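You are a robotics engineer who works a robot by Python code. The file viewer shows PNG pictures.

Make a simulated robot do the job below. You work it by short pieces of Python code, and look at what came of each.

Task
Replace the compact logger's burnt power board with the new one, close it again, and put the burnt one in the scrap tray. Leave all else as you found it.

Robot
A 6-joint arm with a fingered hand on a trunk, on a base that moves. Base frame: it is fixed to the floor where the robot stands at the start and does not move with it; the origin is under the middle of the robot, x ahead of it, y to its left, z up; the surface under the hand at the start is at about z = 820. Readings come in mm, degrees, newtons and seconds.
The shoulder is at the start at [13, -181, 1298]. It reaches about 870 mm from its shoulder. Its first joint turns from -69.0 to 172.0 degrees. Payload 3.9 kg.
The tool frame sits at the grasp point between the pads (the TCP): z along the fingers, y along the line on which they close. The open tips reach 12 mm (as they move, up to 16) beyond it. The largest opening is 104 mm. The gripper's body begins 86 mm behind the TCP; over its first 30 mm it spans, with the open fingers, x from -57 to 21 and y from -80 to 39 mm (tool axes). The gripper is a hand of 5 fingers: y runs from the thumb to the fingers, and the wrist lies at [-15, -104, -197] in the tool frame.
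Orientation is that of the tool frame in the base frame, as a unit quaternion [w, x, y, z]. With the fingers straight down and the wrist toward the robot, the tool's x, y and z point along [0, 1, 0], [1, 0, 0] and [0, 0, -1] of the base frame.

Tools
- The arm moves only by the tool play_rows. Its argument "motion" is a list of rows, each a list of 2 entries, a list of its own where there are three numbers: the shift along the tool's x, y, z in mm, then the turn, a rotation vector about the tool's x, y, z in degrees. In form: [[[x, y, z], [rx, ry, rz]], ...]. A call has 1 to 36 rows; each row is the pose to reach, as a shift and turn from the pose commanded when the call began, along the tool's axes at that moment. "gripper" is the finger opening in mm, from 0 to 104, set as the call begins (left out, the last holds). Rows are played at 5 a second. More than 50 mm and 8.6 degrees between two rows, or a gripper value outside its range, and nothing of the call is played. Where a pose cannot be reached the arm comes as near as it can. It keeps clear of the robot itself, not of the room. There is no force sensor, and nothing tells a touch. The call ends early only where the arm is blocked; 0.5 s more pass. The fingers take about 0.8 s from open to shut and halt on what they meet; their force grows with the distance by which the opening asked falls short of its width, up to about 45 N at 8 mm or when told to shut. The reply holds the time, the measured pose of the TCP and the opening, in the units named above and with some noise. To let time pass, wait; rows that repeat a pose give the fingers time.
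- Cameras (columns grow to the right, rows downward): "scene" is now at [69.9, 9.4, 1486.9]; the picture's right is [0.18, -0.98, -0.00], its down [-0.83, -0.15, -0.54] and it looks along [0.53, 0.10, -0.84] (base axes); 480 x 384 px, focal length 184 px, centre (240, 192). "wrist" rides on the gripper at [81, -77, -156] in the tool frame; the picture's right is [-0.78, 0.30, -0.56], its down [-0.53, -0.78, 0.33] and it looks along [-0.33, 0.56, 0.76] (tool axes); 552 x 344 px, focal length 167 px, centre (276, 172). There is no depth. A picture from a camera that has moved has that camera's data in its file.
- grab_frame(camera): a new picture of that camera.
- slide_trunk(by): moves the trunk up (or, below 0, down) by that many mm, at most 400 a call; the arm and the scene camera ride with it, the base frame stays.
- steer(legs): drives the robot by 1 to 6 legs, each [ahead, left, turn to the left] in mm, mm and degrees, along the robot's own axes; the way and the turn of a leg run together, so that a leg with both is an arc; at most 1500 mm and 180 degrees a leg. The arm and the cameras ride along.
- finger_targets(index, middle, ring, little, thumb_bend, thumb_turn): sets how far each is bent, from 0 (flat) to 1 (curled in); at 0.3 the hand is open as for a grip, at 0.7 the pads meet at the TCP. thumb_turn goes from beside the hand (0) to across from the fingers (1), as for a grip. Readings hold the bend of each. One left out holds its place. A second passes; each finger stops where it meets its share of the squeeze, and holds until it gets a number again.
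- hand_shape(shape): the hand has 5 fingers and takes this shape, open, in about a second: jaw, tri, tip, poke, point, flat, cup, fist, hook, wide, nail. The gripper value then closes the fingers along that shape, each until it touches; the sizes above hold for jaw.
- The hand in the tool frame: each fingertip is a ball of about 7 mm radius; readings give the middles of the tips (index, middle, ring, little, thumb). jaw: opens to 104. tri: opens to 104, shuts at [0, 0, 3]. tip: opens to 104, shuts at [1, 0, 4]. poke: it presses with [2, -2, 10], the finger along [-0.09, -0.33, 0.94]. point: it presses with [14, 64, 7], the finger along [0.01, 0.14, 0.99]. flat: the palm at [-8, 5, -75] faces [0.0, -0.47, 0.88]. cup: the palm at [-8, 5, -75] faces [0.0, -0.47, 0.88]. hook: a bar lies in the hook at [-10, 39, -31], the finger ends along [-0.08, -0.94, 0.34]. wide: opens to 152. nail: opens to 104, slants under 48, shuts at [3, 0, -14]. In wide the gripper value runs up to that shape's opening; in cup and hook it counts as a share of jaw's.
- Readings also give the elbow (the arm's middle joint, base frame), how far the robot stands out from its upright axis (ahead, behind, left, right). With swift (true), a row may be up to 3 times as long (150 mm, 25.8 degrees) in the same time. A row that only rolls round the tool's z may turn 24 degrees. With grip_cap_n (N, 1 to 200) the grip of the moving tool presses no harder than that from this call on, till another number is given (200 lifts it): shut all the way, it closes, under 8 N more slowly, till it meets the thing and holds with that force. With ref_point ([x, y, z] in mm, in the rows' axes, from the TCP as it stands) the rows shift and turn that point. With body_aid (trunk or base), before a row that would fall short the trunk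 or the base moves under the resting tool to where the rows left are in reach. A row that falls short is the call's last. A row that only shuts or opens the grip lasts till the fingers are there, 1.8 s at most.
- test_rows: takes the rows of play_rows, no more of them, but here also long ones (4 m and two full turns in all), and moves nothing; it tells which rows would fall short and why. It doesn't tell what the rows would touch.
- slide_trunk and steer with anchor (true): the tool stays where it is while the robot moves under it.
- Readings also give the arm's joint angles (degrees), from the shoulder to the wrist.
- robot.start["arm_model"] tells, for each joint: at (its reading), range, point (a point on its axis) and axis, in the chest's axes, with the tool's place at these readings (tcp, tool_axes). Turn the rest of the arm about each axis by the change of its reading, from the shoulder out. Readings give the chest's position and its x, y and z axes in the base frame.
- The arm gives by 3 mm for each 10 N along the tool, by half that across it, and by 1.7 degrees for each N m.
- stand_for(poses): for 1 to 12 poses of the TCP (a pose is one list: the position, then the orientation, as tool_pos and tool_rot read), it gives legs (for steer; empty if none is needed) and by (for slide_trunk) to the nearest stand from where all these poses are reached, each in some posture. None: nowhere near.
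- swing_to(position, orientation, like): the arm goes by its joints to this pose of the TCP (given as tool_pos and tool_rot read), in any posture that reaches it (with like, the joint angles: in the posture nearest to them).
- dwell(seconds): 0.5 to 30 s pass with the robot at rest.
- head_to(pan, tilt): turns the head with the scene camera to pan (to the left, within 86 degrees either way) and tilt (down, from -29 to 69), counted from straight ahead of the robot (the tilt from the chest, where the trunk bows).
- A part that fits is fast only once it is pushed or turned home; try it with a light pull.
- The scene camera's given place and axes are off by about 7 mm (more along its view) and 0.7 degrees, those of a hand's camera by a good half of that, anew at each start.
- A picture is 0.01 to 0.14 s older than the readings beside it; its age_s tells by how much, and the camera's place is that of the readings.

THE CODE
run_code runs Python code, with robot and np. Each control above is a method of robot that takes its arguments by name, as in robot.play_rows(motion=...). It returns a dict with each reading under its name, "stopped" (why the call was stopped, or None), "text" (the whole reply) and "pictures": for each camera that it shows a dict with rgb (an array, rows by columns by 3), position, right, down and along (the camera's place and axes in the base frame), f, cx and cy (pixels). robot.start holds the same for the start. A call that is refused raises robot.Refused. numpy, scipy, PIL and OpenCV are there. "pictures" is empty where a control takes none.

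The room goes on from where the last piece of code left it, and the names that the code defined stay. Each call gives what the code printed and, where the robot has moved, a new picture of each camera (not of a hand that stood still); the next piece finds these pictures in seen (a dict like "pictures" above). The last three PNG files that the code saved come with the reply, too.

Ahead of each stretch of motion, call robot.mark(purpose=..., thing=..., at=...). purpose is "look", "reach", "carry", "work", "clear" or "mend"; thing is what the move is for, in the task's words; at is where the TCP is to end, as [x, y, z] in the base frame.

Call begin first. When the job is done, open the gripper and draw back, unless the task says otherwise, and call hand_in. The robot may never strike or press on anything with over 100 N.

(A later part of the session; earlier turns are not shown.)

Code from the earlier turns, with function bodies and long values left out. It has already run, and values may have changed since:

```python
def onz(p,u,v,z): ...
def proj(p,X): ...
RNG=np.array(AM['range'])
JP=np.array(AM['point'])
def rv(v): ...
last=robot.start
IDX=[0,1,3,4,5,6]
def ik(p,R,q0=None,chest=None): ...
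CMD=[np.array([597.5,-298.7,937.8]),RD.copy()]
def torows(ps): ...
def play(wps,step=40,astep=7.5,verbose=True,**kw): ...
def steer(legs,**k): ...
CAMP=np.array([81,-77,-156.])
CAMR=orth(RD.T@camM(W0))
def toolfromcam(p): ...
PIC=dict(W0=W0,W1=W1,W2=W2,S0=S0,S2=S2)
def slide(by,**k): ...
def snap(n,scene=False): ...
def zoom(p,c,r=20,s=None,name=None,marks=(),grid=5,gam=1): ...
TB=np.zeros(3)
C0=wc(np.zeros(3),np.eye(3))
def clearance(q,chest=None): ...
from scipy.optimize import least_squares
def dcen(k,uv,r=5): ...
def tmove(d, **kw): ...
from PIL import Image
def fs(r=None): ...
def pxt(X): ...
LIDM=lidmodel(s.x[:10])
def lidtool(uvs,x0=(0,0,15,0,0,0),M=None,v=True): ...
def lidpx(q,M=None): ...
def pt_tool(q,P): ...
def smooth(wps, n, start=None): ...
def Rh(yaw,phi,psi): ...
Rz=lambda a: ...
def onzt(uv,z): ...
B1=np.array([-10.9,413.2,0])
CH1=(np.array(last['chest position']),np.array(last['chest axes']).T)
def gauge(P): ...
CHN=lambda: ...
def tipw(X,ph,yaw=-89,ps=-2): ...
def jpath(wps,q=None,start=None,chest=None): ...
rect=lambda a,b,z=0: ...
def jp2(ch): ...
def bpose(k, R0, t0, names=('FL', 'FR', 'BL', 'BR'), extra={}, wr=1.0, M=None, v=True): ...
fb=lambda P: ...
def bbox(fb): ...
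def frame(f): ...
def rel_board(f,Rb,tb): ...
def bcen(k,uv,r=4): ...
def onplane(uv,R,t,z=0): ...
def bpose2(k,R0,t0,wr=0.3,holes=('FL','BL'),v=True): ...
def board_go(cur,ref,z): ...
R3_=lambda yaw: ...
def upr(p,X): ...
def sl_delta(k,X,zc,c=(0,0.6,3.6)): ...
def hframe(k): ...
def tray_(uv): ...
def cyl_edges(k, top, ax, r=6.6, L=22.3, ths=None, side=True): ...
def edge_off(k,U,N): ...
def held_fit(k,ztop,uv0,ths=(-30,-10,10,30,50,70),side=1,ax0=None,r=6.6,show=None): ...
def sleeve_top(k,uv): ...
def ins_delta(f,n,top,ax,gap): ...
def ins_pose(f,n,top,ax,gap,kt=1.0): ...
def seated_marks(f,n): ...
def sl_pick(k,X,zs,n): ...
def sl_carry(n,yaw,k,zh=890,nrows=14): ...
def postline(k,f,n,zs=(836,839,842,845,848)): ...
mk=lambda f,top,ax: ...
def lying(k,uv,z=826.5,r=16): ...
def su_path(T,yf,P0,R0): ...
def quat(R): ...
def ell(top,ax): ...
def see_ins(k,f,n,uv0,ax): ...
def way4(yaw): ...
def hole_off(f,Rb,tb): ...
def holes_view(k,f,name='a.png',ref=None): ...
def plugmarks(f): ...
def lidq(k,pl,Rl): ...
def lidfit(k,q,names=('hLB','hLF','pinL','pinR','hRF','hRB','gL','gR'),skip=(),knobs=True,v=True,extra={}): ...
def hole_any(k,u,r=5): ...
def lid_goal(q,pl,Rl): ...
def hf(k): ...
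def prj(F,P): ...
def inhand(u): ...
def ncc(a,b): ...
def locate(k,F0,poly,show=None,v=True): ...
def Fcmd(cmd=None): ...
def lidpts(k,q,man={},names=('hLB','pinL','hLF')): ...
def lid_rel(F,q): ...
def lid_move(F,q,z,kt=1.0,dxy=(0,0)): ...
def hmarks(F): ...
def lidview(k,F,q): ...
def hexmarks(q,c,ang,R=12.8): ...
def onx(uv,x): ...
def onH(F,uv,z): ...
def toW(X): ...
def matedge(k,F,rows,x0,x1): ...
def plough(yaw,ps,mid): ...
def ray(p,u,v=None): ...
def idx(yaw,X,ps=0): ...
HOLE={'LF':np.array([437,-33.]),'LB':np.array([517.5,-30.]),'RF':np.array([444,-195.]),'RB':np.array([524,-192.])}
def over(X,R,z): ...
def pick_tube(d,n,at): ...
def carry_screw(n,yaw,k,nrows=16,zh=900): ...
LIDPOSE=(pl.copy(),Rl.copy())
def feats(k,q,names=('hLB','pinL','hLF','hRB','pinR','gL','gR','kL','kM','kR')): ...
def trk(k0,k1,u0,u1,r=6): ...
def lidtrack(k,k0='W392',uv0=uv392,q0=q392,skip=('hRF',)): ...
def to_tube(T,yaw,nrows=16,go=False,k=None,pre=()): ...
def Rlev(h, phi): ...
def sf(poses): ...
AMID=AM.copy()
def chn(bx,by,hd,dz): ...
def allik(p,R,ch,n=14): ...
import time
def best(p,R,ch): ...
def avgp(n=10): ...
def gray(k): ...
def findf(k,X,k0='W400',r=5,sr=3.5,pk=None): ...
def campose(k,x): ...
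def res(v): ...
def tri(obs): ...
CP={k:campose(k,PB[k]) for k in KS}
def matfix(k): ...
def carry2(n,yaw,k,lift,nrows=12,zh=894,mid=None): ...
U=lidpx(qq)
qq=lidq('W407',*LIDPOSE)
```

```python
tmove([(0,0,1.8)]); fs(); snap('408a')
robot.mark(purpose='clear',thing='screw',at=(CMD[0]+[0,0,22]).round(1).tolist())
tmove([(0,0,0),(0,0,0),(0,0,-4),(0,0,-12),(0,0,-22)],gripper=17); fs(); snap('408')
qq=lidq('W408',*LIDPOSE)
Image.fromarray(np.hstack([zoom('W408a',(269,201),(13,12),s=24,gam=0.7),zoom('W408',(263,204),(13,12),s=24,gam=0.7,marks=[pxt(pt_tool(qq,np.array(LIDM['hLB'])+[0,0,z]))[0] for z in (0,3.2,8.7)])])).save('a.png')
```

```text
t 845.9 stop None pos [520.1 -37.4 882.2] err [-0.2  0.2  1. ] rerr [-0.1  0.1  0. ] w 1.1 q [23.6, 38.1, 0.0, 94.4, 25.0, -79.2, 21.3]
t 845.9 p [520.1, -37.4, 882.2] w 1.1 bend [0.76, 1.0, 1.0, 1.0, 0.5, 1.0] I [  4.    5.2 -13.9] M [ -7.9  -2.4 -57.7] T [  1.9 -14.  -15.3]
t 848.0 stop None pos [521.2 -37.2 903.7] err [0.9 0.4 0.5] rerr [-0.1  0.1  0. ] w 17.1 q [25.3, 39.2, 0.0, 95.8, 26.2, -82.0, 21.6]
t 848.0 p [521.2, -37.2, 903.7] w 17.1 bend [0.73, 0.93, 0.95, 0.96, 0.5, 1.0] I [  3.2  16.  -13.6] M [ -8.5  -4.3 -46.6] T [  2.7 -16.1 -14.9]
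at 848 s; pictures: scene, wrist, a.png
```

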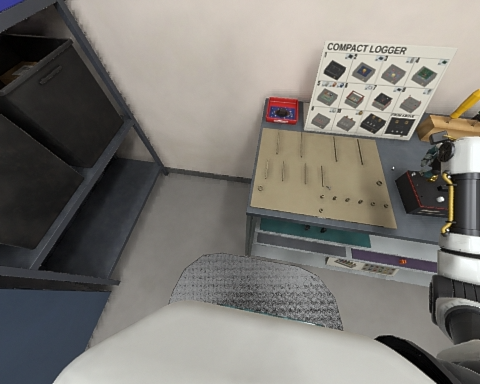

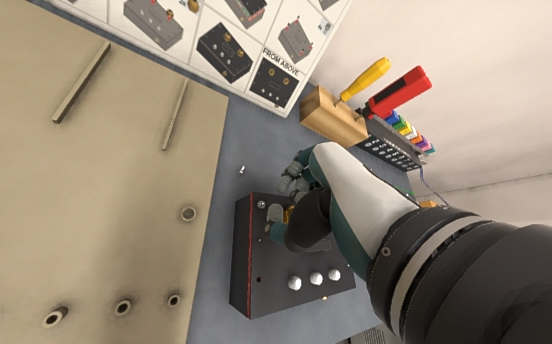

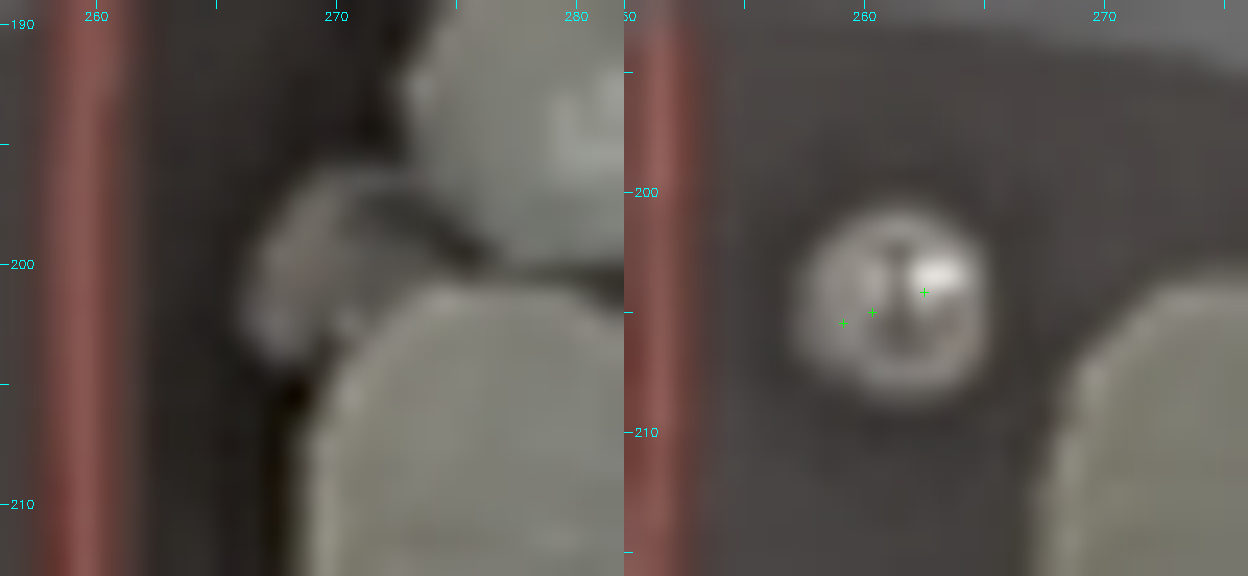

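```python
print(C0,CAMP,CAMR.round(4),TB)
P=PIC['W406']; pt,Rt=toolfromcam(P)
def circ(c,r,f):
    v=np.array(c,float)-CAMP; v/=np.linalg.norm(v); a=np.cross(v,[0,0,1]); a/=np.linalg.norm(a); b=np.cross(v,a); t=np.linspace(0,2*np.pi,40)
    return f(np.array(c)+r*(np.outer(np.cos(t),a)+np.outer(np.sin(t),b)))
f1=lambda X:pxt(X); f2=lambda X:proj(P,pt+np.atleast_2d(X)@Rt.T)
I_,T_=(3.8,6.1,-13.3),(2.7,-11.7,-15)
Image.fromarray(np.hstack([zoom('W406',(276,200),(16,20),s=21,gam=.8,marks=[circ(I_,7,f),circ(T_,7,f),f([3.25,-2.8,-7])[0],f([3.25,-2.8,8])[0]]) for f in (f1,f2)])).save('a.png')
Image.fromarray(np.hstack([zoom(k,(276,198),(16,20),s=14,gam=.8) for k in ('W400','W408','W396')])).save('b.png')
```

```text
{'position': array([  83.63,  -81.82, -163.1 ]), 'right': array([-0.78,  0.3 , -0.56]), 'down': array([-0.53, -0.78,  0.33]), 'along': array([-0.34,  0.55,  0.76]), 'f': 167.3, 'cx': 276.0, 'cy': 172.0} [  81.  -77. -156.] [[-0.78 -0.53 -0.33]
 [ 0.3  -0.78  0.56]
 [-0.56  0.33  0.76]] [0. 0. 0.]
at 848 s; pictures: a.png, b.png
```

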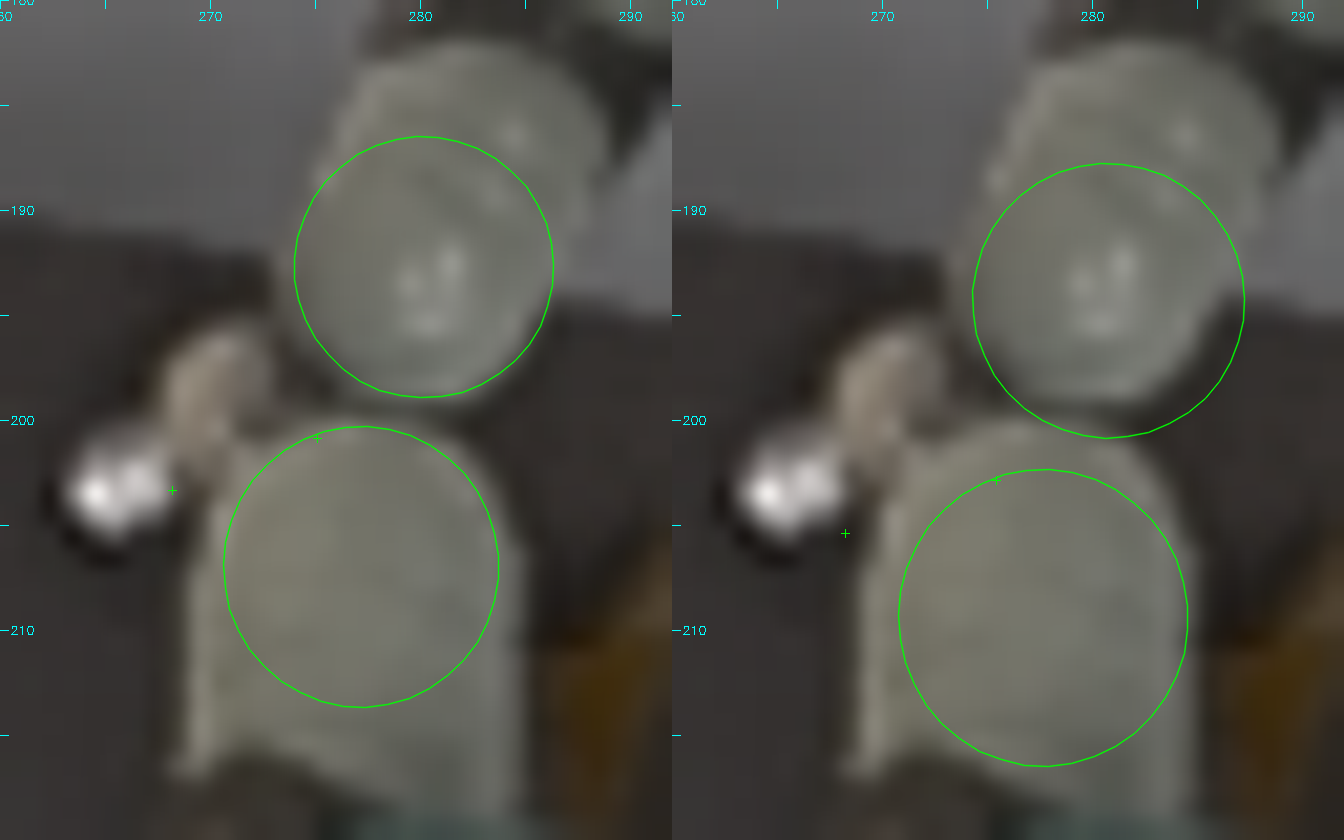

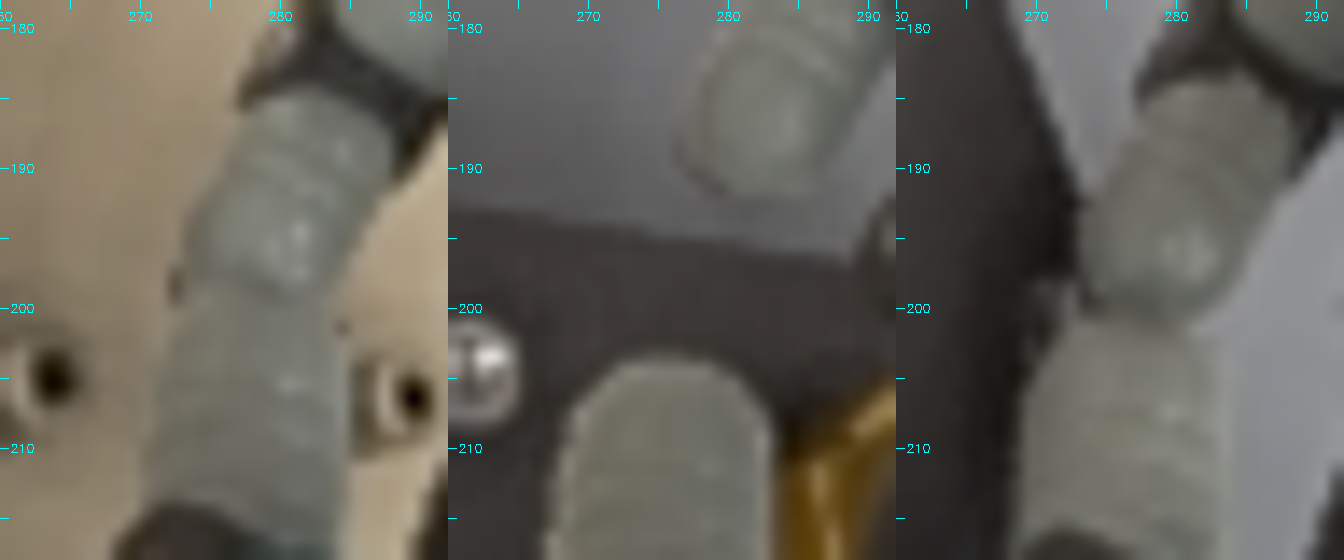

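```python
KN=np.array([[-9,22,-32],[-9,11,-32.5],[-9,0,-33],[-25.5,20,-38.5],[-25.5,-2,-39.5],[-40,17,-48],[-39,-2,-48]],float)
def knuck(n,h,phi,zp=8.):
    # pinch point (3.3,-2.7,-8.5) is zp above the lid over hole n; distance of knuckle spheres (r 8) to the logger box
    R=Rlev(h,phi); pl,Rl=LIDPOSE; X=(KN-[3.3,-2.7,-8.5])@R.T@Rl+np.array(LIDM['h'+n],float)+[0,0,zp]
    d=np.linalg.norm(np.maximum(0,np.c_[np.abs(X[:,0])-64.7,np.abs(X[:,1])-89.7,X[:,2]]),axis=1)-8; return d.min().round(0)
for phi in (55,62,70,77,83,90): print(phi,[(h,knuck('LF',h,phi)) for h in (0,-15,-30,-45,-60,-70,-80,-90)])
for phi in (62,83,90): print('RB',phi,[(h,knuck('RB',h,phi)) for h in (30,45,60,70,80,90)],'RF',[(h,knuck('RF',h,phi)) for h in (30,45,60,70)])
t0=time.time()
for b in [(0,434,0,0),(0,520,0,70),(0,520,25,70)]:
    ch=chn(*b)
    for h,phi in ((-30,55),(-45,62),(-70,62),(-70,70),(-78,77),(-60,83)):
        R=Rlev(h,phi); p=np.r_[HOLE['LF'],890]-R@np.array([3.3,-2.7,-8.5]); print(b,h,phi,best(p,R,ch))
print(time.time()-t0)
```

```text
55 [(0, np.float64(2.0)), (-15, np.float64(1.0)), (-30, np.float64(4.0)), (-45, np.float64(4.0)), (-60, np.float64(4.0)), (-70, np.float64(7.0)), (-80, np.float64(10.0)), (-90, np.float64(14.0))]
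62 [(0, np.float64(0.0)), (-15, np.float64(-1.0)), (-30, np.float64(0.0)), (-45, np.float64(1.0)), (-60, np.float64(1.0)), (-70, np.float64(5.0)), (-80, np.float64(9.0)), (-90, np.float64(13.0))]
70 [(0, np.float64(-4.0)), (-15, np.float64(-4.0)), (-30, np.float64(-3.0)), (-45, np.float64(-3.0)), (-60, np.float64(-2.0)), (-70, np.float64(2.0)), (-80, np.float64(7.0)), (-90, np.float64(11.0))]
77 [(0, np.float64(-7.0)), (-15, np.float64(-7.0)), (-30, np.float64(-7.0)), (-45, np.float64(-6.0)), (-60, np.float64(-5.0)), (-70, np.float64(1.0)), (-80, np.float64(6.0)), (-90, np.float64(10.0))]
83 [(0, np.float64(-8.0)), (-15, np.float64(-8.0)), (-30, np.float64(-8.0)), (-45, np.float64(-7.0)), (-60, np.float64(-6.0)), (-70, np.float64(-0.0)), (-80, np.float64(5.0)), (-90, np.float64(9.0))]
90 [(0, np.float64(-8.0)), (-15, np.float64(-8.0)), (-30, np.float64(-8.0)), (-45, np.float64(-8.0)), (-60, np.float64(-7.0)), (-70, np.float64(-1.0)), (-80, np.float64(4.0)), (-90, np.float64(8.0))]
RB 62 [(30, np.float64(2.0)), (45, np.float64(6.0)), (60, np.float64(10.0)), (70, np.float64(12.0)), (80, np.float64(13.0)), (90, np.float64(13.0))] RF [(30, np.float64(3.0)), (45, np.float64(6.0)), (60, np.float64(10.0)), (70, np.float64(12.0))]
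RB 83 [(30, np.float64(-3.0)), (45, np.float64(3.0)), (60, np.float64(6.0)), (70, np.float64(8.0)), (80, np.float64(9.0)), (90, np.float64(9.0))] RF [(30, np.float64(-3.0)), (45, np.float64(3.0)), (60, np.float64(6.0)), (70, np.float64(8.0))]
RB 90 [(30, np.float64(-3.0)), (45, np.float64(2.0)), (60, np.float64(5.0)), (70, np.float64(7.0)), (80, np.float64(8.0)), (90, np.float64(8.0))] RF [(30, np.float64(-3.0)), (45, np.float64(2.0)), (60, np.float64(5.0)), (70, np.float64(7.0))]
(0, 434, 0, 0) -30 55 (30, [3, 18, 105, -42, -85, 139], 34)
(0, 434, 0, 0) -45 62 (20, [9, 12, 94, -56, -90, 152], 17)
(0, 434, 0, 0) -70 62 (7, [25, 9, 73, -60, -108, 165], 16)
(0, 434, 0, 0) -70 70 (1, [22, 16, 93, 114, 114, -29], 35)
(0, 434, 0, 0) -78 77 None
(0, 434, 0, 0) -60 83 (15, [14, 14, 97, 107, 100, -21], -9)
(0, 520, 0, 70) -30 55 (19, [0, 28, 88, -34, -71, 153], 34)
(0, 520, 0, 70) -45 62 (15, [7, 36, 93, 149, 90, -25], 34)
(0, 520, 0, 70) -70 62 (10, [25, 27, 74, 136, 105, -20], 46)
(0, 520, 0, 70) -70 70 (13, [24, 24, 72, 128, 102, -13], 34)
(0, 520, 0, 70) -78 77 (12, [36, 14, 30, -62, -96, -160], -15)
(0, 520, 0, 70) -60 83 (23, [17, 22, 75, 117, 92, -4], -10)
(0, 520, 25, 70) -30 55 None
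(0, 520, 25, 70) -45 62 (19, [-38, 59, 96, -2, -96, -152], 34)
(0, 520, 25, 70) -70 62 (3, [-12, 47, 80, -3, -112, -161], 41)
(0, 520, 25, 70) -70 70 (4, [-9, 43, 74, -15, -111, -159], 12)
(0, 520, 25, 70) -78 77 (3, [2, 38, 59, -23, -112, -155], -12)
(0, 520, 25, 70) -60 83 (13, [-13, 39, 70, -31, -102, -151], -33)
8.426434755325317
at 848 s; pictures: none, as the robot has not moved
```

```python
PIN=np.array([3.3,-2.7,-8.5])
def both(p,R,ch,seeds):
    out=[]
    for s in seeds:
        q,e=ik(p,R,np.array(s,float),ch)
        if e<0.5:
            m=np.min(np.minimum(q-RNG[:,0],RNG[:,1]-q)[IDX]); out.append((round(m),np.round(q[IDX]).astype(int).tolist(),clearance(q,ch)[0]))
    return max(out) if out else None
SF=([24,24,0,72,128,102,-13],[40,20,0,60,-150,100,30],[40,20,0,60,160,100,30]); SU=([42,4,0,45,26,-100,-140],[36,14,0,30,-62,-96,-160])
Rp=Rh(140.6,-12,0); pp=np.r_[AMID[:2],831]-Rp@PIN
Ri=Rlev(-75,75); pi_=np.r_[HOLE['LF'],890]-Ri@PIN
t0=time.time()
for by in (434,500,560):
    for dz in (0,50,100,145):
        ch=chn(0,by,0,dz); print(by,dz,'F pick',both(pp,Rp,ch,SF),'ins',both(pi_,Ri,ch,SF[:1]),'| U pick',both(pp,Rp,ch,SU[:1]),'ins',both(pi_,Ri,ch,SU[1:]))
print(time.time()-t0)
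```

```text
434 0 F pick None ins (1, [25, 13, 87, 108, 114, -24], 18) | U pick None ins None
434 50 F pick None ins (4, [25, 12, 77, 111, 111, -14], 17) | U pick None ins (1, [27, 7, 52, -67, -105, -171], -12)
434 100 F pick (3, [36, 19, 49, -137, 112, 27], 71) ins (8, [28, 11, 64, 113, 107, -4], 17) | U pick None ins (12, [31, 6, 37, -66, -101, -160], -8)
434 145 F pick (11, [38, 17, 38, -140, 104, 21], 71) ins (13, [33, 10, 45, 115, 102, 8], 18) | U pick (3, [36, 8, 56, 38, -112, -143], 71) ins (11, [39, 5, 13, -65, -94, -146], 1)
500 0 F pick None ins (4, [26, 22, 81, 119, 111, -20], 18) | U pick None ins None
500 50 F pick None ins (8, [27, 20, 71, 119, 107, -11], 17) | U pick None ins (2, [30, 13, 46, -62, -99, -170], -12)
500 100 F pick (4, [39, 25, 40, -137, 111, 19], 71) ins (14, [30, 18, 56, 119, 101, -1], 17) | U pick None ins (13, [34, 12, 30, -62, -94, -159], -7)
500 145 F pick (13, [44, 23, 25, -141, 102, 12], 71) ins (22, [40, 16, 31, 118, 93, 13], 19) | U pick (4, [40, 14, 46, 39, -111, -151], 71) ins None
560 0 F pick None ins (9, [29, 29, 73, 126, 106, -16], 17) | U pick None ins None
560 50 F pick None ins (14, [30, 26, 62, 125, 101, -8], 17) | U pick None ins (4, [33, 19, 38, -59, -93, -168], -11)
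560 100 F pick (7, [46, 29, 26, -140, 108, 9], 71) ins (21, [36, 23, 44, 123, 94, 2], 18) | U pick None ins (11, [42, 17, 13, -63, -85, -153], -4)
560 145 F pick None ins None | U pick None ins None
8.430962085723877
at 848 s; pictures: none, as the robot has not moved
```

```python
s=robot.start; print(s['chest position'],s['chest axes'],s['trunk travel left (down, up)'],s.get('stands out'),B1,CH1)
print(last['chest position'],last['trunk travel left (down, up)'],last['stands out'])
c0=np.array(s['chest position']); R0c=np.array(s['chest axes']).T; print(c0+R0c@JP[0], c0+R0c@JP[1])
def chh(bx,by,hd,z):
    Rb=Rz(hd); return (np.array([bx,by,0])+Rb@np.r_[c0[:2],z],Rb@R0c)
for by in (434,480):
  for z in (c0[2]+20,c0[2]+50):
    ch=chh(-10,by,0,z)
    o=[]
    for yaw,l in ((140.6,-10),(140.6,-20),(130,-20)):
        Rp=Rh(yaw,l,0); o.append(both(np.r_[AMID[:2],831]-Rp@PIN,Rp,ch,SU[:1]))
    for h,phi in ((-72,62),(-72,70),(-75,75)):
        Ri=Rlev(h,phi); o.append(both(np.r_[HOLE['LF'],890]-Ri@PIN,Ri,ch,SU[1:]))
    print(by,z,*o,sep='\n   ')
```

```text
[-26.5, -3.3, 1296.2] [[0.9999, 0.0, -0.0111], [0.0, 1.0, 0.0025], [0.0111, -0.0025, 0.9999]] [-400.0, 57.0] [673.0, 284.0, 284.0, 362.0] [-10.9 413.2   0. ] (array([ -17.7,  402.9, 1205.1]), array([[ 0.7 , -0.71,  0.04],
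       [ 0.71,  0.7 ,  0.04],
       [-0.06,  0.  ,  1.  ]]))
[-25.5, 433.6, 1204.5] [-309.0, 148.0] [592.0, 311.0, 290.0, 542.0]
[  11.71 -111.7  1296.8 ] [  11.71 -181.4  1296.83]
434
   1316.2
   (1, [40, 7, 51, 36, -114, -141], 71)
   (2, [35, 10, 59, 46, -113, -144], 69)
   (7, [30, 12, 67, 51, -108, -132], 69)
   (0, [31, 6, 39, -58, -97, -172], 35)
   (10, [32, 5, 31, -64, -96, -162], 10)
   (12, [40, 5, 14, -65, -96, -150], -1)
434
   1346.2
   (8, [43, 6, 39, 33, -107, -146], 71)
   (8, [37, 10, 49, 44, -107, -149], 69)
   (11, [31, 11, 59, 49, -104, -138], 69)
   (8, [34, 5, 27, -57, -93, -164], 39)
   (10, [39, 5, 12, -64, -91, -151], 17)
   None
480
   1316.2
   (2, [43, 11, 44, 36, -113, -147], 71)
   (3, [38, 15, 52, 47, -112, -149], 69)
   (7, [32, 17, 61, 54, -108, -137], 69)
   (1, [33, 10, 34, -55, -93, -171], 35)
   (11, [35, 10, 25, -62, -91, -161], 11)
   None
480
   1346.2
   (12, [49, 10, 26, 33, -103, -154], 71)
   (9, [41, 14, 39, 44, -106, -156], 69)
   (11, [35, 16, 51, 51, -104, -143], 69)
   (9, [38, 10, 19, -56, -87, -163], 39)
   None
   None
at 848 s; pictures: none, as the robot has not moved
```

```python
t0=time.time(); out=[]
Rp=Rh(137,-15,0); pp=np.r_[AMID[:2],831]-Rp@PIN
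for hd in (10,20,30):
 for by in (450,520,590):
  for z in (1300,1346):
    ch=chh(-10,by,hd,z); o=[both(pp,Rp,ch,([20,30,0,70,60,-104,-135],))]
    if o[0] is None: continue
    for h,phi in ((-72,62),(-72,72)):
        Ri=Rlev(h,phi); o.append(both(np.r_[HOLE['LF'],890]-Ri@PIN,Ri,ch,([20,25,0,35,-40,-95,-150],)))
    print(hd,by,z,*o)
print(time.time()-t0)
```

```text
10 450 1300 (3, [24, 25, 74, 62, -112, -128], 71) None (7, [21, 16, 47, -54, -102, -165], 1)
10 450 1346 (8, [26, 22, 63, 56, -107, -136], 71) (4, [23, 15, 42, -46, -98, -168], 37) (17, [26, 14, 30, -54, -95, -155], 6)
10 520 1300 (3, [26, 32, 65, 64, -112, -136], 71) None (8, [23, 22, 40, -50, -94, -164], 2)
10 520 1346 (8, [30, 28, 51, 57, -107, -146], 71) (5, [27, 21, 32, -43, -89, -167], 37) (13, [32, 20, 15, -54, -85, -152], 9)
10 590 1300 (3, [34, 35, 47, 60, -112, -150], 71) None (12, [30, 27, 23, -49, -83, -160], 3)
20 450 1300 (14, [9, 41, 84, 80, -101, -121], 71) (1, [8, 27, 66, -31, -112, -171], 35) (6, [9, 25, 58, -40, -109, -163], 2)
20 450 1346 (15, [12, 36, 74, 73, -100, -129], 71) (6, [11, 24, 54, -32, -104, -166], 38) (14, [14, 22, 44, -41, -101, -156], 6)
20 520 1300 (14, [9, 48, 75, 85, -101, -130], 71) (2, [7, 34, 60, -24, -104, -170], 36) (10, [9, 31, 51, -34, -101, -162], 3)
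20 520 1346 (15, [13, 42, 64, 77, -100, -138], 71) (6, [12, 30, 46, -28, -96, -166], 38) (17, [16, 28, 34, -38, -92, -155], 6)
20 590 1300 (11, [13, 51, 60, 84, -104, -142], 71) (2, [9, 39, 48, -21, -94, -170], 36) (11, [12, 36, 39, -32, -90, -161], 3)
20 590 1346 (12, [22, 44, 45, 73, -103, -153], 71) (7, [18, 35, 29, -28, -83, -165], 38) None
30 450 1300 (36, [-12, 61, 89, 102, -79, -121], 71) None None
30 450 1346 (31, [-6, 52, 81, 93, -84, -126], 71) (5, [-3, 33, 64, -15, -110, -158], 42) (8, [0, 30, 54, -26, -107, -152], 9)
30 520 1300 (35, [-16, 67, 80, 110, -80, -133], 71) (5, [-12, 46, 70, -1, -110, -157], 43) (8, [-8, 41, 62, -14, -107, -154], 7)
30 520 1346 (30, [-8, 57, 71, 99, -85, -137], 71) (14, [-5, 39, 57, -9, -101, -158], 42) (17, [0, 35, 46, -21, -98, -152], 9)
30 590 1300 (27, [-14, 68, 66, 112, -86, -145], 71) (13, [-13, 50, 59, 3, -98, -159], 42) (18, [-7, 45, 50, -11, -96, -154], 7)
30 590 1346 (22, [-2, 58, 54, 98, -92, -150], 71) (12, [-2, 43, 42, -8, -89, -160], 41) (21, [6, 39, 28, -22, -84, -151], 9)
3.7376646995544434
at 848 s; pictures: none, as the robot has not moved
```

```python
robot.mark(purpose='mend',thing='screw',at=[521,-37,1045])
slide(140)
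r=steer([[0,105,28]],anchor=True); print(r['joint angles'],r['trunk travel left (down, up)'])
```

```text
None [520.3, -38.5, 1041.9] [-0.001, 0.819, 0.574, -0.002] [-41.9, 432.8, 1345.2] [[1.0, 0.0011, -0.0014], [-0.0011, 1.0, 0.0036], [0.0014, -0.0036, 1.0]] [138.9, 60.6, 1117.8] [25.3, 36.0, 0.0, 91.4, 23.5, -81.6, 18.8] [-449.0, 8.0]
None [-15.0, 472.9, 8.4] [518.2, -40.7, 1043.8] [0.001, 0.821, 0.571, 0.0] [509.0, 306.0, 287.0, 649.0] [-41.9, 460.3, 1345.2]
[2.5, 65.2, 0.0, 95.3, 43.4, -64.2, 37.7] [-449.0, 8.0]
at 852 s; pictures: scene, wrist
```

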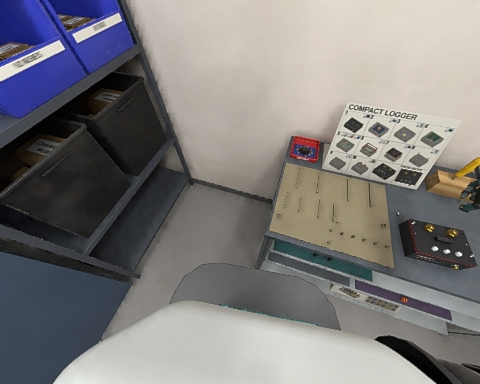

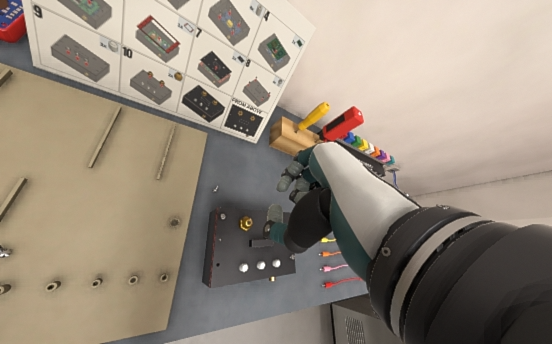

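```python
print(last['text'][:300])
def leg_to(x,y,h):
    b=last['robot x, y, heading']; dh=h-b[2]; d=Rz(-(b[2]+dh/2))@np.array([x-b[0],y-b[1],0]); return [float(d[0]),float(d[1]),float(dh)]
l=leg_to(-12,540,28); print(l)
robot.mark(purpose='mend',thing='screw',at=[664,235,1044])
r=steer([l]); print(r['joint angles'])
```

```text
clock: 852.4
tool_pos: [518.2, -40.7, 1043.8]
tool_rot: [0.001, 0.821, 0.571, 0.0]
width: 17.1
shape: nail
bend: [0.73, 0.93, 0.95, 0.96, 0.5, 1.0]
fingertips: [[3.2, 16.0, -13.6], [-8.5, -4.3, -46.6], [-25.5, -7.5, -54.8], [-36.2, -7.5, -62.2], [2.7, -16.1, -14.9]]
joint angles: [2.5, 65.2, 0.0, 95
[23.807589186744767, 62.8061199017675, 19.6]
None [-13.4, 537.7, 27.7] [658.9, 227.6, 1044.2] [0.003, 0.715, 0.699, -0.002] [509.0, 306.0, 284.0, 648.0] [-34.5, 517.3, 1345.2]
[2.5, 65.2, 0.0, 95.4, 43.3, -64.3, 37.8]
at 854 s; pictures: scene, wrist
```

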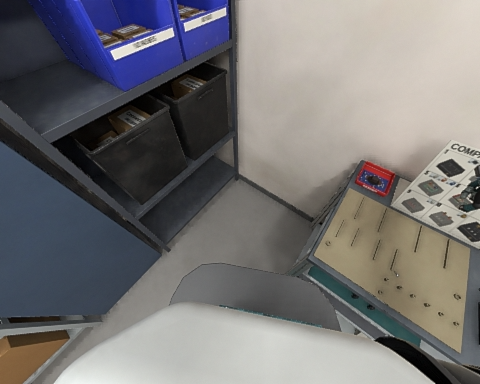

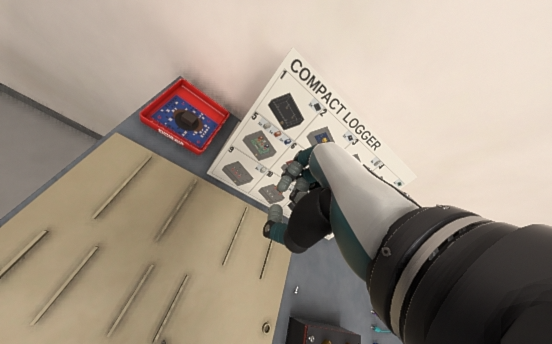

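```python
AH2=onz(CP['W400'],219.5,172,830.3); AT2=onz(CP['W400'],211,164.8,828.7); print(AH2,AT2)
Rp=Rh(139,-15,0); hv=np.r_[AH2[:2]+(AT2-AH2)[:2]*0.25,856]-Rp@PIN; print(hv)
w=[(np.array([610,260,985.]),Rh(45,-3,0)),(np.array([530,255,925.]),Rh(95,-8,0)),(hv+[8,6,22],Rh(132,-14,0)),(hv,Rp)]
o=jpath(w+[(hv-[0,0,26],Rp)])
for x in o[::2]+o[-1:]: print(x)
sm=smooth(w,26); print(robot.test_rows(motion=torows([(a,b) for a,b,_ in sm]+[(hv-[0,0,27],Rp)]))['text'].split('\n')[0])
```

```text
[458.66 210.99 830.3 ] [466.48 220.51 828.7 ]
[462.11 219.21 848.64]
(np.float64(0.0), [-1, 67, 95, 47, -60, 33], (222, 'card', 13))
(np.float64(0.0), [-7, 72, 96, 56, -50, 23], (223, 'card', 13))
(np.float64(0.0), [-11, 74, 96, 66, -44, 9], (223, 'card', 13))
(np.float64(0.0), [-11, 74, 95, 75, -44, -9], (223, 'card', 13))
(np.float64(0.0), [-11, 74, 94, 86, -44, -27], (226, 'bench', 13))
(np.float64(0.0), [-13, 76, 92, 98, -45, -45], (213, 'bench', 13))
(np.float64(0.0), [-13, 75, 90, 105, -49, -61], (199, 'bench', 13))
(np.float64(0.0), [-12, 73, 88, 108, -56, -75], (186, 'bench', 13))
(np.float64(0.0), [-11, 70, 86, 108, -63, -87], (173, 'bench', 13))
(np.float64(0.0), [-10, 68, 83, 109, -69, -100], (157, 'bench', 13))
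(np.float64(0.0), [-9, 66, 81, 108, -75, -111], (141, 'bench', 13))
(np.float64(0.0), [-8, 63, 78, 105, -82, -122], (126, 'bench', 13))
(np.float64(0.0), [-6, 60, 75, 100, -88, -132], (107, 'bench', 13))
(np.float64(0.0), [-2, 55, 69, 94, -92, -138], (83, 'bench', 13))
(np.float64(0.0), [0, 53, 66, 91, -92, -140], (70, 'bench', 13))
every row is in reach
at 854 s; pictures: scene, wrist
```

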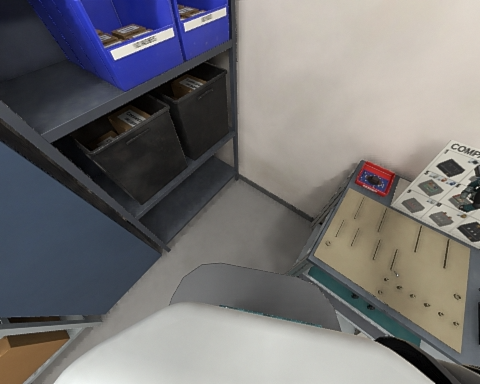

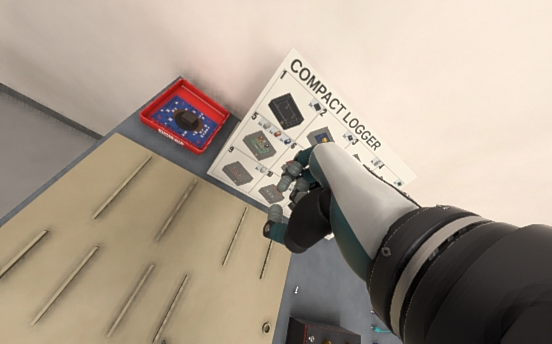

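```python
w=[(np.array([640,280,985.]),Rh(42,-3,0)),(np.array([555,275,920.]),Rh(92,-8,0)),(hv+[14,10,22],Rh(130,-14,0)),(hv,Rp)]
o=jpath(w); print(max(x[1][1] for x in o),max(x[0] for x in o),min(x[2] for x in o))
sm=smooth(w,26); t=robot.test_rows(motion=torows([(a,b) for a,b,_ in sm]+[(hv-[0,0,27],Rp)]))['text'].split('\n')[0]; print(t)
if t.startswith('every'):
    robot.mark(purpose='mend',thing='screw',at=(hv-[0,0,25]).round(1).tolist())
    play(sm,astep=8.4); fs(); snap('410',True)
    u=proj(PIC['W410'],AH2); print(u); _=zoom('W410',u,(24,20),name='a.png',gam=.8,marks=[u,proj(PIC['W410'],AT2)])
```

```text
65 0.0 (96, 'bench', 13)
every row is in reach
t 859.9 stop None pos [463.6 219.3 849.1] err [1.5 0.1 0.5] rerr [0.1 0.3 0.1] w 17.1 q [-4.5, 57.8, 0.0, 72.6, 97.5, -90.5, -136.1]
t 859.9 p [463.6, 219.3, 849.1] w 17.1 bend [0.73, 0.93, 0.95, 0.96, 0.5, 1.0] I [  3.2  16.  -13.6] M [ -8.5  -4.3 -46.6] T [  2.7 -16.1 -14.9]
[258.11 201.83]
a.png origin 234 182 scale 25
at 860 s; pictures: scene, wrist, a.png
```

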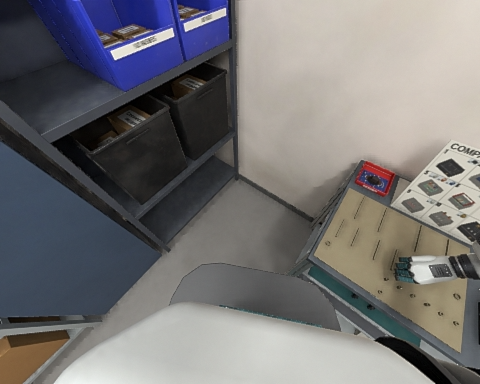

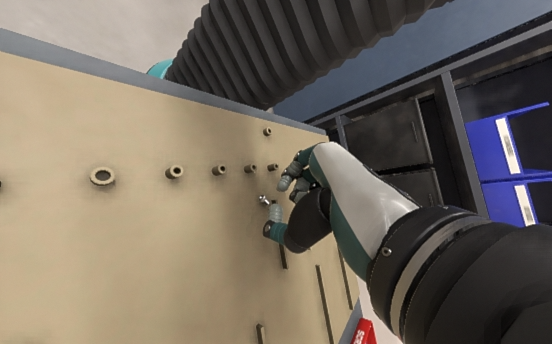

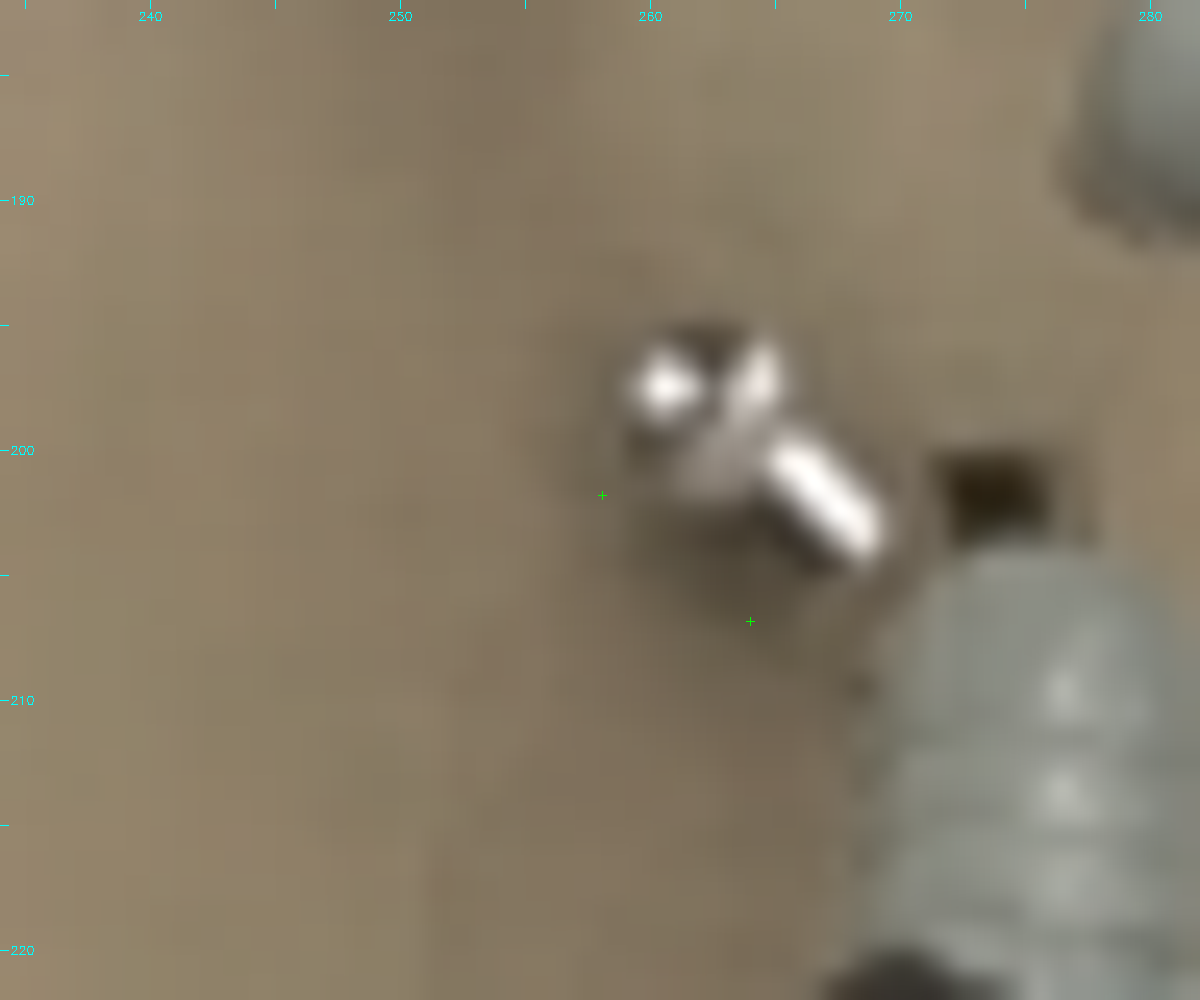

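```python
def onplane(k,uv,zw,pose_=None):
    pt,Rt=pose_ or toolfromcam(PIC[k])
    d=C0['along']+(uv[0]-276)/C0['f']*C0['right']+(uv[1]-172)/C0['f']*C0['down']; o=pt+Rt@C0['position']; d=Rt@d
    X=o+d*(zw-o[2])/d[2]; return X,Rt.T@(X-pt)
_=zoom('W410',(225,165),(65,40),name='a.png',grid=5)
tb=[dcen('W410',np.array(u)-.5,3)+.5 for u in ((176,171),(222,169),(253,167),(275,165))]; print(tb)
for z in (835,837,839):
    X=np.array([onplane('W410',u,z)[0] for u in tb]); print(z,X[:,:2].round(1).tolist(),np.linalg.norm(np.diff(X,axis=0),axis=1).round(1))
for z in (835,837,839):
    X=np.array([onplane('W400',u,z)[0] for u in ((289,206),(263.7,205),(191,201))]); print('400',z,X[:,:2].round(1).tolist())
for zm in (826.5,828):
    h=onplane('W410',(262.2,198.4),zm+3.6); t=onplane('W410',(268,204),zm+2); print(zm,h[0].round(1),h[1].round(1),t[0].round(1),t[1].round(1),np.degrees(np.arctan2(*(t[0]-h[0])[1::-1])).round(1))
```

```text
a.png origin 160 125 scale 10
[array([177.06, 170.72]), array([222.77, 168.6 ]), array([253.96, 167.21]), array([276.54, 166.2 ])]
835 [[418.6, 123.5], [418.6, 165.9], [418.6, 208.3], [418.7, 250.6]] [42.4 42.4 42.3]
837 [[418.9, 122.8], [418.9, 164.6], [419.0, 206.5], [419.0, 248.2]] [41.9 41.9 41.7]
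839 [[419.3, 122.1], [419.3, 163.4], [419.3, 204.7], [419.4, 245.8]] [41.3 41.3 41.2]
400 835 [[421.4, 116.3], [421.0, 157.2], [421.2, 240.8]]
400 837 [[421.0, 117.9], [420.5, 158.3], [420.8, 241.1]]
400 839 [[420.6, 119.5], [420.1, 159.5], [420.3, 241.3]]
826.5 [457.9 217.7 830.1] [ 9.   3.2 17.5] [466.9 227.7 828.5] [-3.6  2.9 22.5] 48.1
828 [457.8 216.2 831.6] [ 9.7  2.3 15.7] [466.7 226.2 830. ] [-2.7  2.1 20.7] 48.1
at 860 s; pictures: a.png
```

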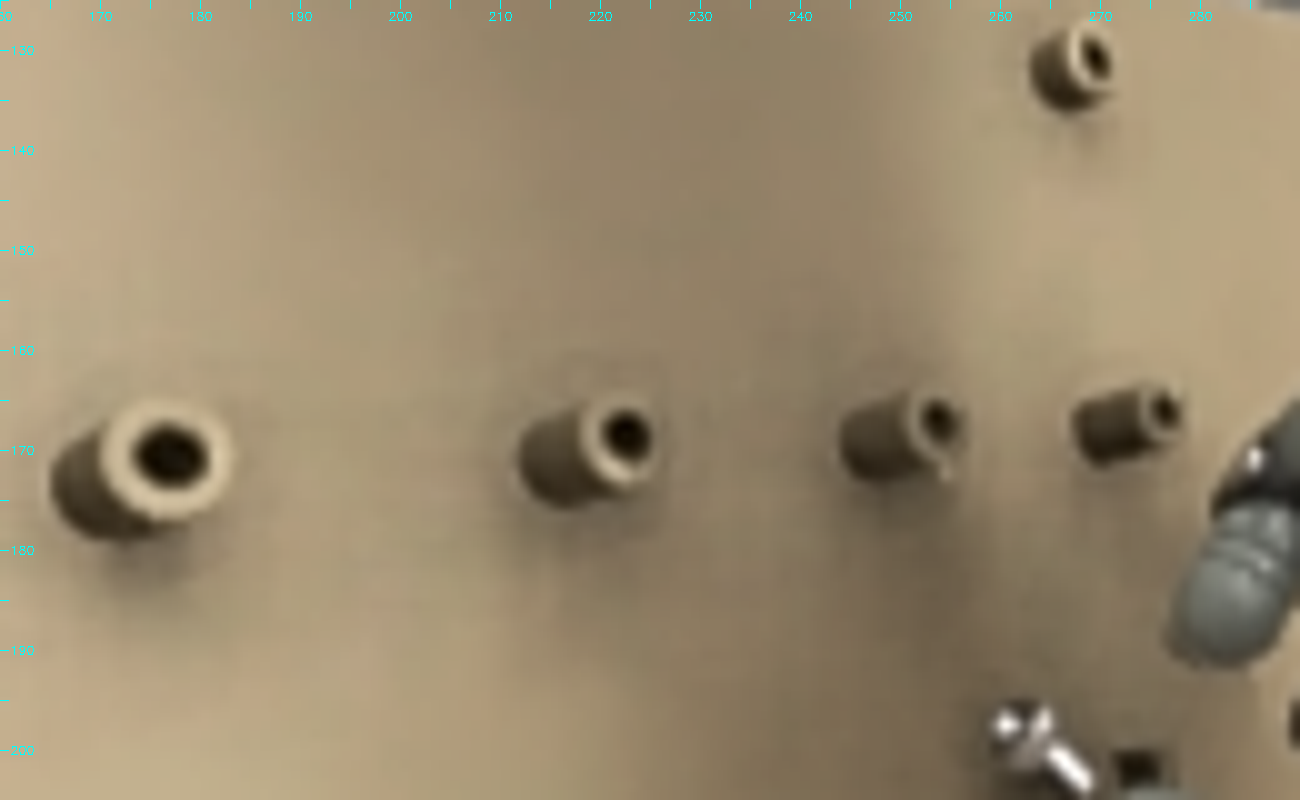

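```python
for top,base in (((176.7,171),(171.4,173.3)),((222.1,169),(216.4,171.3)),((253.4,167.3),(247.3,169.6)),((275.8,166),(269.7,168.3))):
    X=onplane('W410',top,839.5)[0]; zs=np.arange(820,835,.1); e=[np.linalg.norm(onplane('W410',base,z)[0][:2]-X[:2]) for z in zs]; print(X.round(1),zs[np.argmin(e)].round(1),round(min(e),2))
X=onplane('W400',(190.5,201.2),837)[0]
_=zoom('W400',(190,203),10,name='a.png')
```

```text
[419.6 121.6 839.5] 827.6 0.37
[419.7 162.2 839.5] 828.4 0.18
[419.5 203.3 839.5] 827.9 0.46
[419.1 243.8 839.5] 827.7 0.78
a.png origin 180 193 scale 50
at 860 s; pictures: a.png
```

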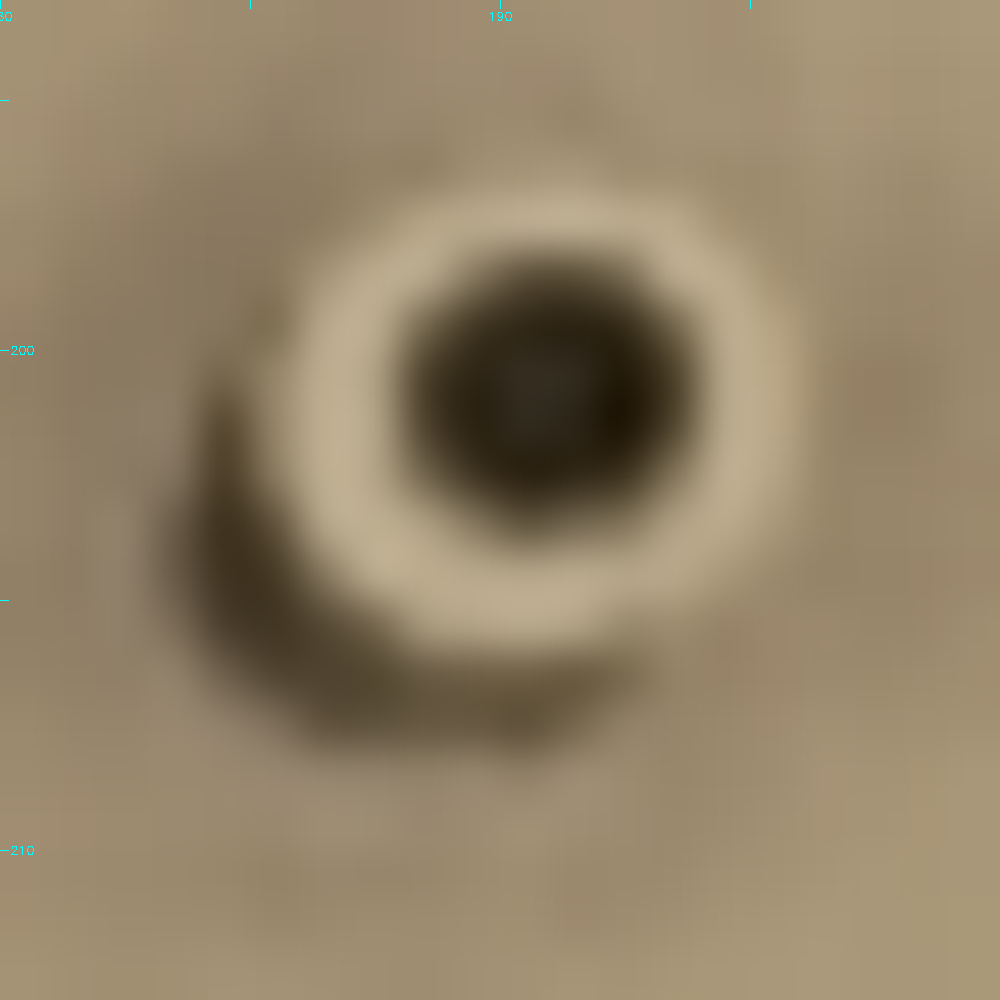

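```python
def lying_err(k,uh,ut,zm,along=0.5):
    pt,Rt=toolfromcam(PIC[k]); h=onplane(k,uh,zm+3.6)[0]; t=onplane(k,ut,zm+2)[0]; a=(t-h)[:2]; L=np.linalg.norm(a); a/=L
    b=pt+Rt@np.array([3.3,-2.0,-14.3]); e=h[:2]+a*along-b[:2]
    print('head',h.round(1),'len',L.round(1),'yaw wanted',(np.degrees(np.arctan2(a[1],a[0]))+90).round(1),'now',np.degrees(np.arctan2(Rt[1,1],Rt[0,1])).round(1),'shift',e.round(1),'along/across',(e@a).round(1),(e@[-a[1],a[0]]).round(1),'tcp z',pt[2].round(1)); return e
e=lying_err('W410',(262.2,198.4),(268,204),827)
tg=np.r_[CMD[0][:2]+e,827]; R=Rh(138.5,-15,0); robot.mark(purpose='mend',thing='screw',at=(tg-[0,0,4]).round(1).tolist())
play([(tg+[-e[0]*.3,-e[1]*.3,13],R),(tg+[0,0,5],R),(tg+[0,0,1],R),(tg,R)]); fs(); snap('411')
_=zoom('W411',(273,200),(16,14),name='a.png',gam=.8)
```

```text
head [457.9 217.2 830.6] len 13.4 yaw wanted 138.1 now 139.1 shift [-2.   5.5] along/across 2.8 5.1 tcp z 849.3
t 860.9 stop None pos [460.1 224.9 825.3] err [-0.   0.2 -1.7] rerr [0.3 0.3 0.2] w 17.1 q [-2.3, 53.8, 0.0, 69.5, 93.3, -90.9, -137.6]
t 860.9 p [460.1, 224.9, 825.3] w 17.1 bend [0.73, 0.93, 0.95, 0.96, 0.5, 1.0] I [  3.2  16.  -13.6] M [ -8.5  -4.3 -46.6] T [  2.7 -16.1 -14.9]
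a.png origin 257 186 scale 35
at 861 s; pictures: scene, wrist, a.png
```

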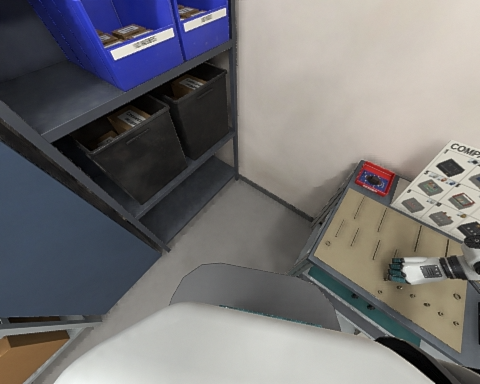

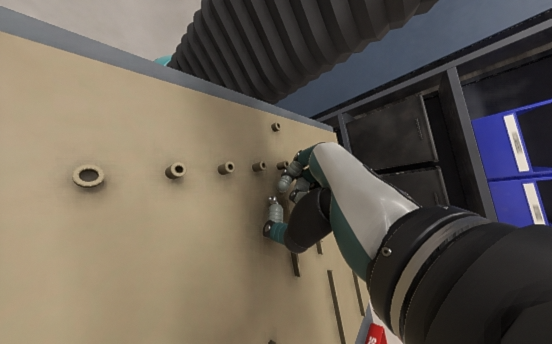

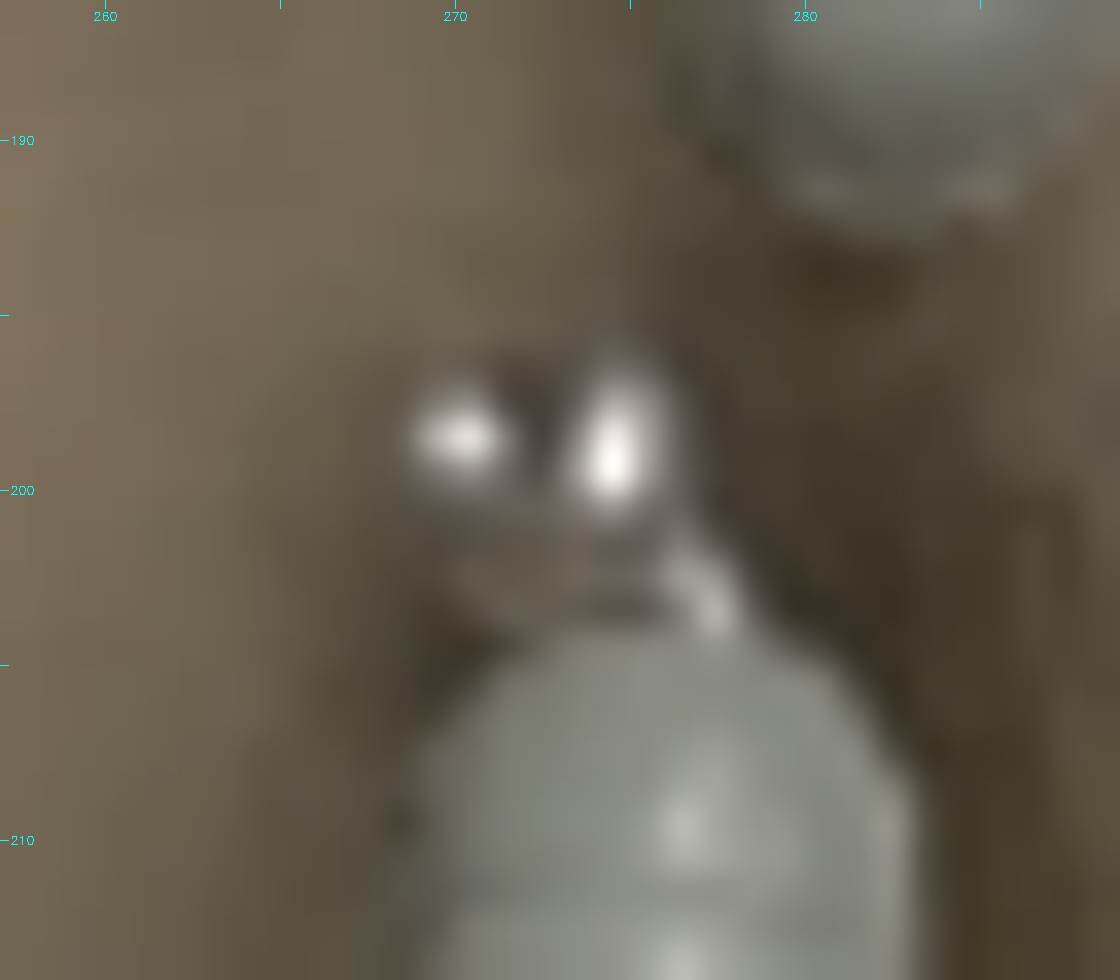

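```python
TB410=[onplane('W410',dcen('W410',np.array(u)-.5,3)+.5,839.0)[0] for u in ((176,171),(222,169),(253,167),(275,165),(269.5,130.5))]
def tubefix(k,us=None):
    pt,Rt=toolfromcam(PIC[k]); X=np.array(TB410[:3]+TB410[4:]); U=[dcen(k,u-.5,3) for u in pxt((X-pt)@Rt)]
    ok=[i for i,u in enumerate(U) if u is not None]; X=X[ok]; U=np.array([U[i] for i in ok])+.5
    def r(x): return np.r_[((pxt((X-pt-x[:3])@(rv(x[3:])@Rt))-U)/.15).ravel(),x[:3]/1.,x[3:]/.2]
    s=least_squares(r,np.zeros(6)); x=s.x; print(k,pt.round(1),'->',(pt+x[:3]).round(1),x[3:].round(2),np.abs(s.fun[:-6]*.15).max().round(2)); return pt+x[:3],rv(x[3:])@Rt
ps=tubefix('W411')
for zm in (826,827,828):
    h=onplane('W411',(272.4,199.8),zm+3.6,ps); b=ps[0]+ps[1]@np.array([3.3,-2,-14.3]); nl=ps[0]+ps[1]@np.array([3.3,-2,-7]); e=(h[0]-b)[:2]; a=np.array([np.cos(np.radians(48.3)),np.sin(np.radians(48.3))])
    print(zm,h[0].round(1),h[1].round(1),'along',(e@a).round(1),'across',(e@[-a[1],a[0]]).round(1),'nail above mat',(nl[2]-zm).round(1))
```

```text
W411 [460.8 224.9 826.3] -> [461.  224.8 827. ] [ 0.18  0.18 -0.  ] 0.18
826 [458.2 218.5 829.6] [ 5.6 -2.1 -4.3] along 0.4 across 0.0 nail above mat 6.8
827 [458.1 217.4 830.6] [ 6.2 -2.7 -5.5] along -0.5 across -0.6 nail above mat 5.8
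828 [458.  216.4 831.6] [ 6.8 -3.3 -6.7] along -1.4 across -1.2 nail above mat 4.8
at 861 s; pictures: none, as the robot has not moved
```

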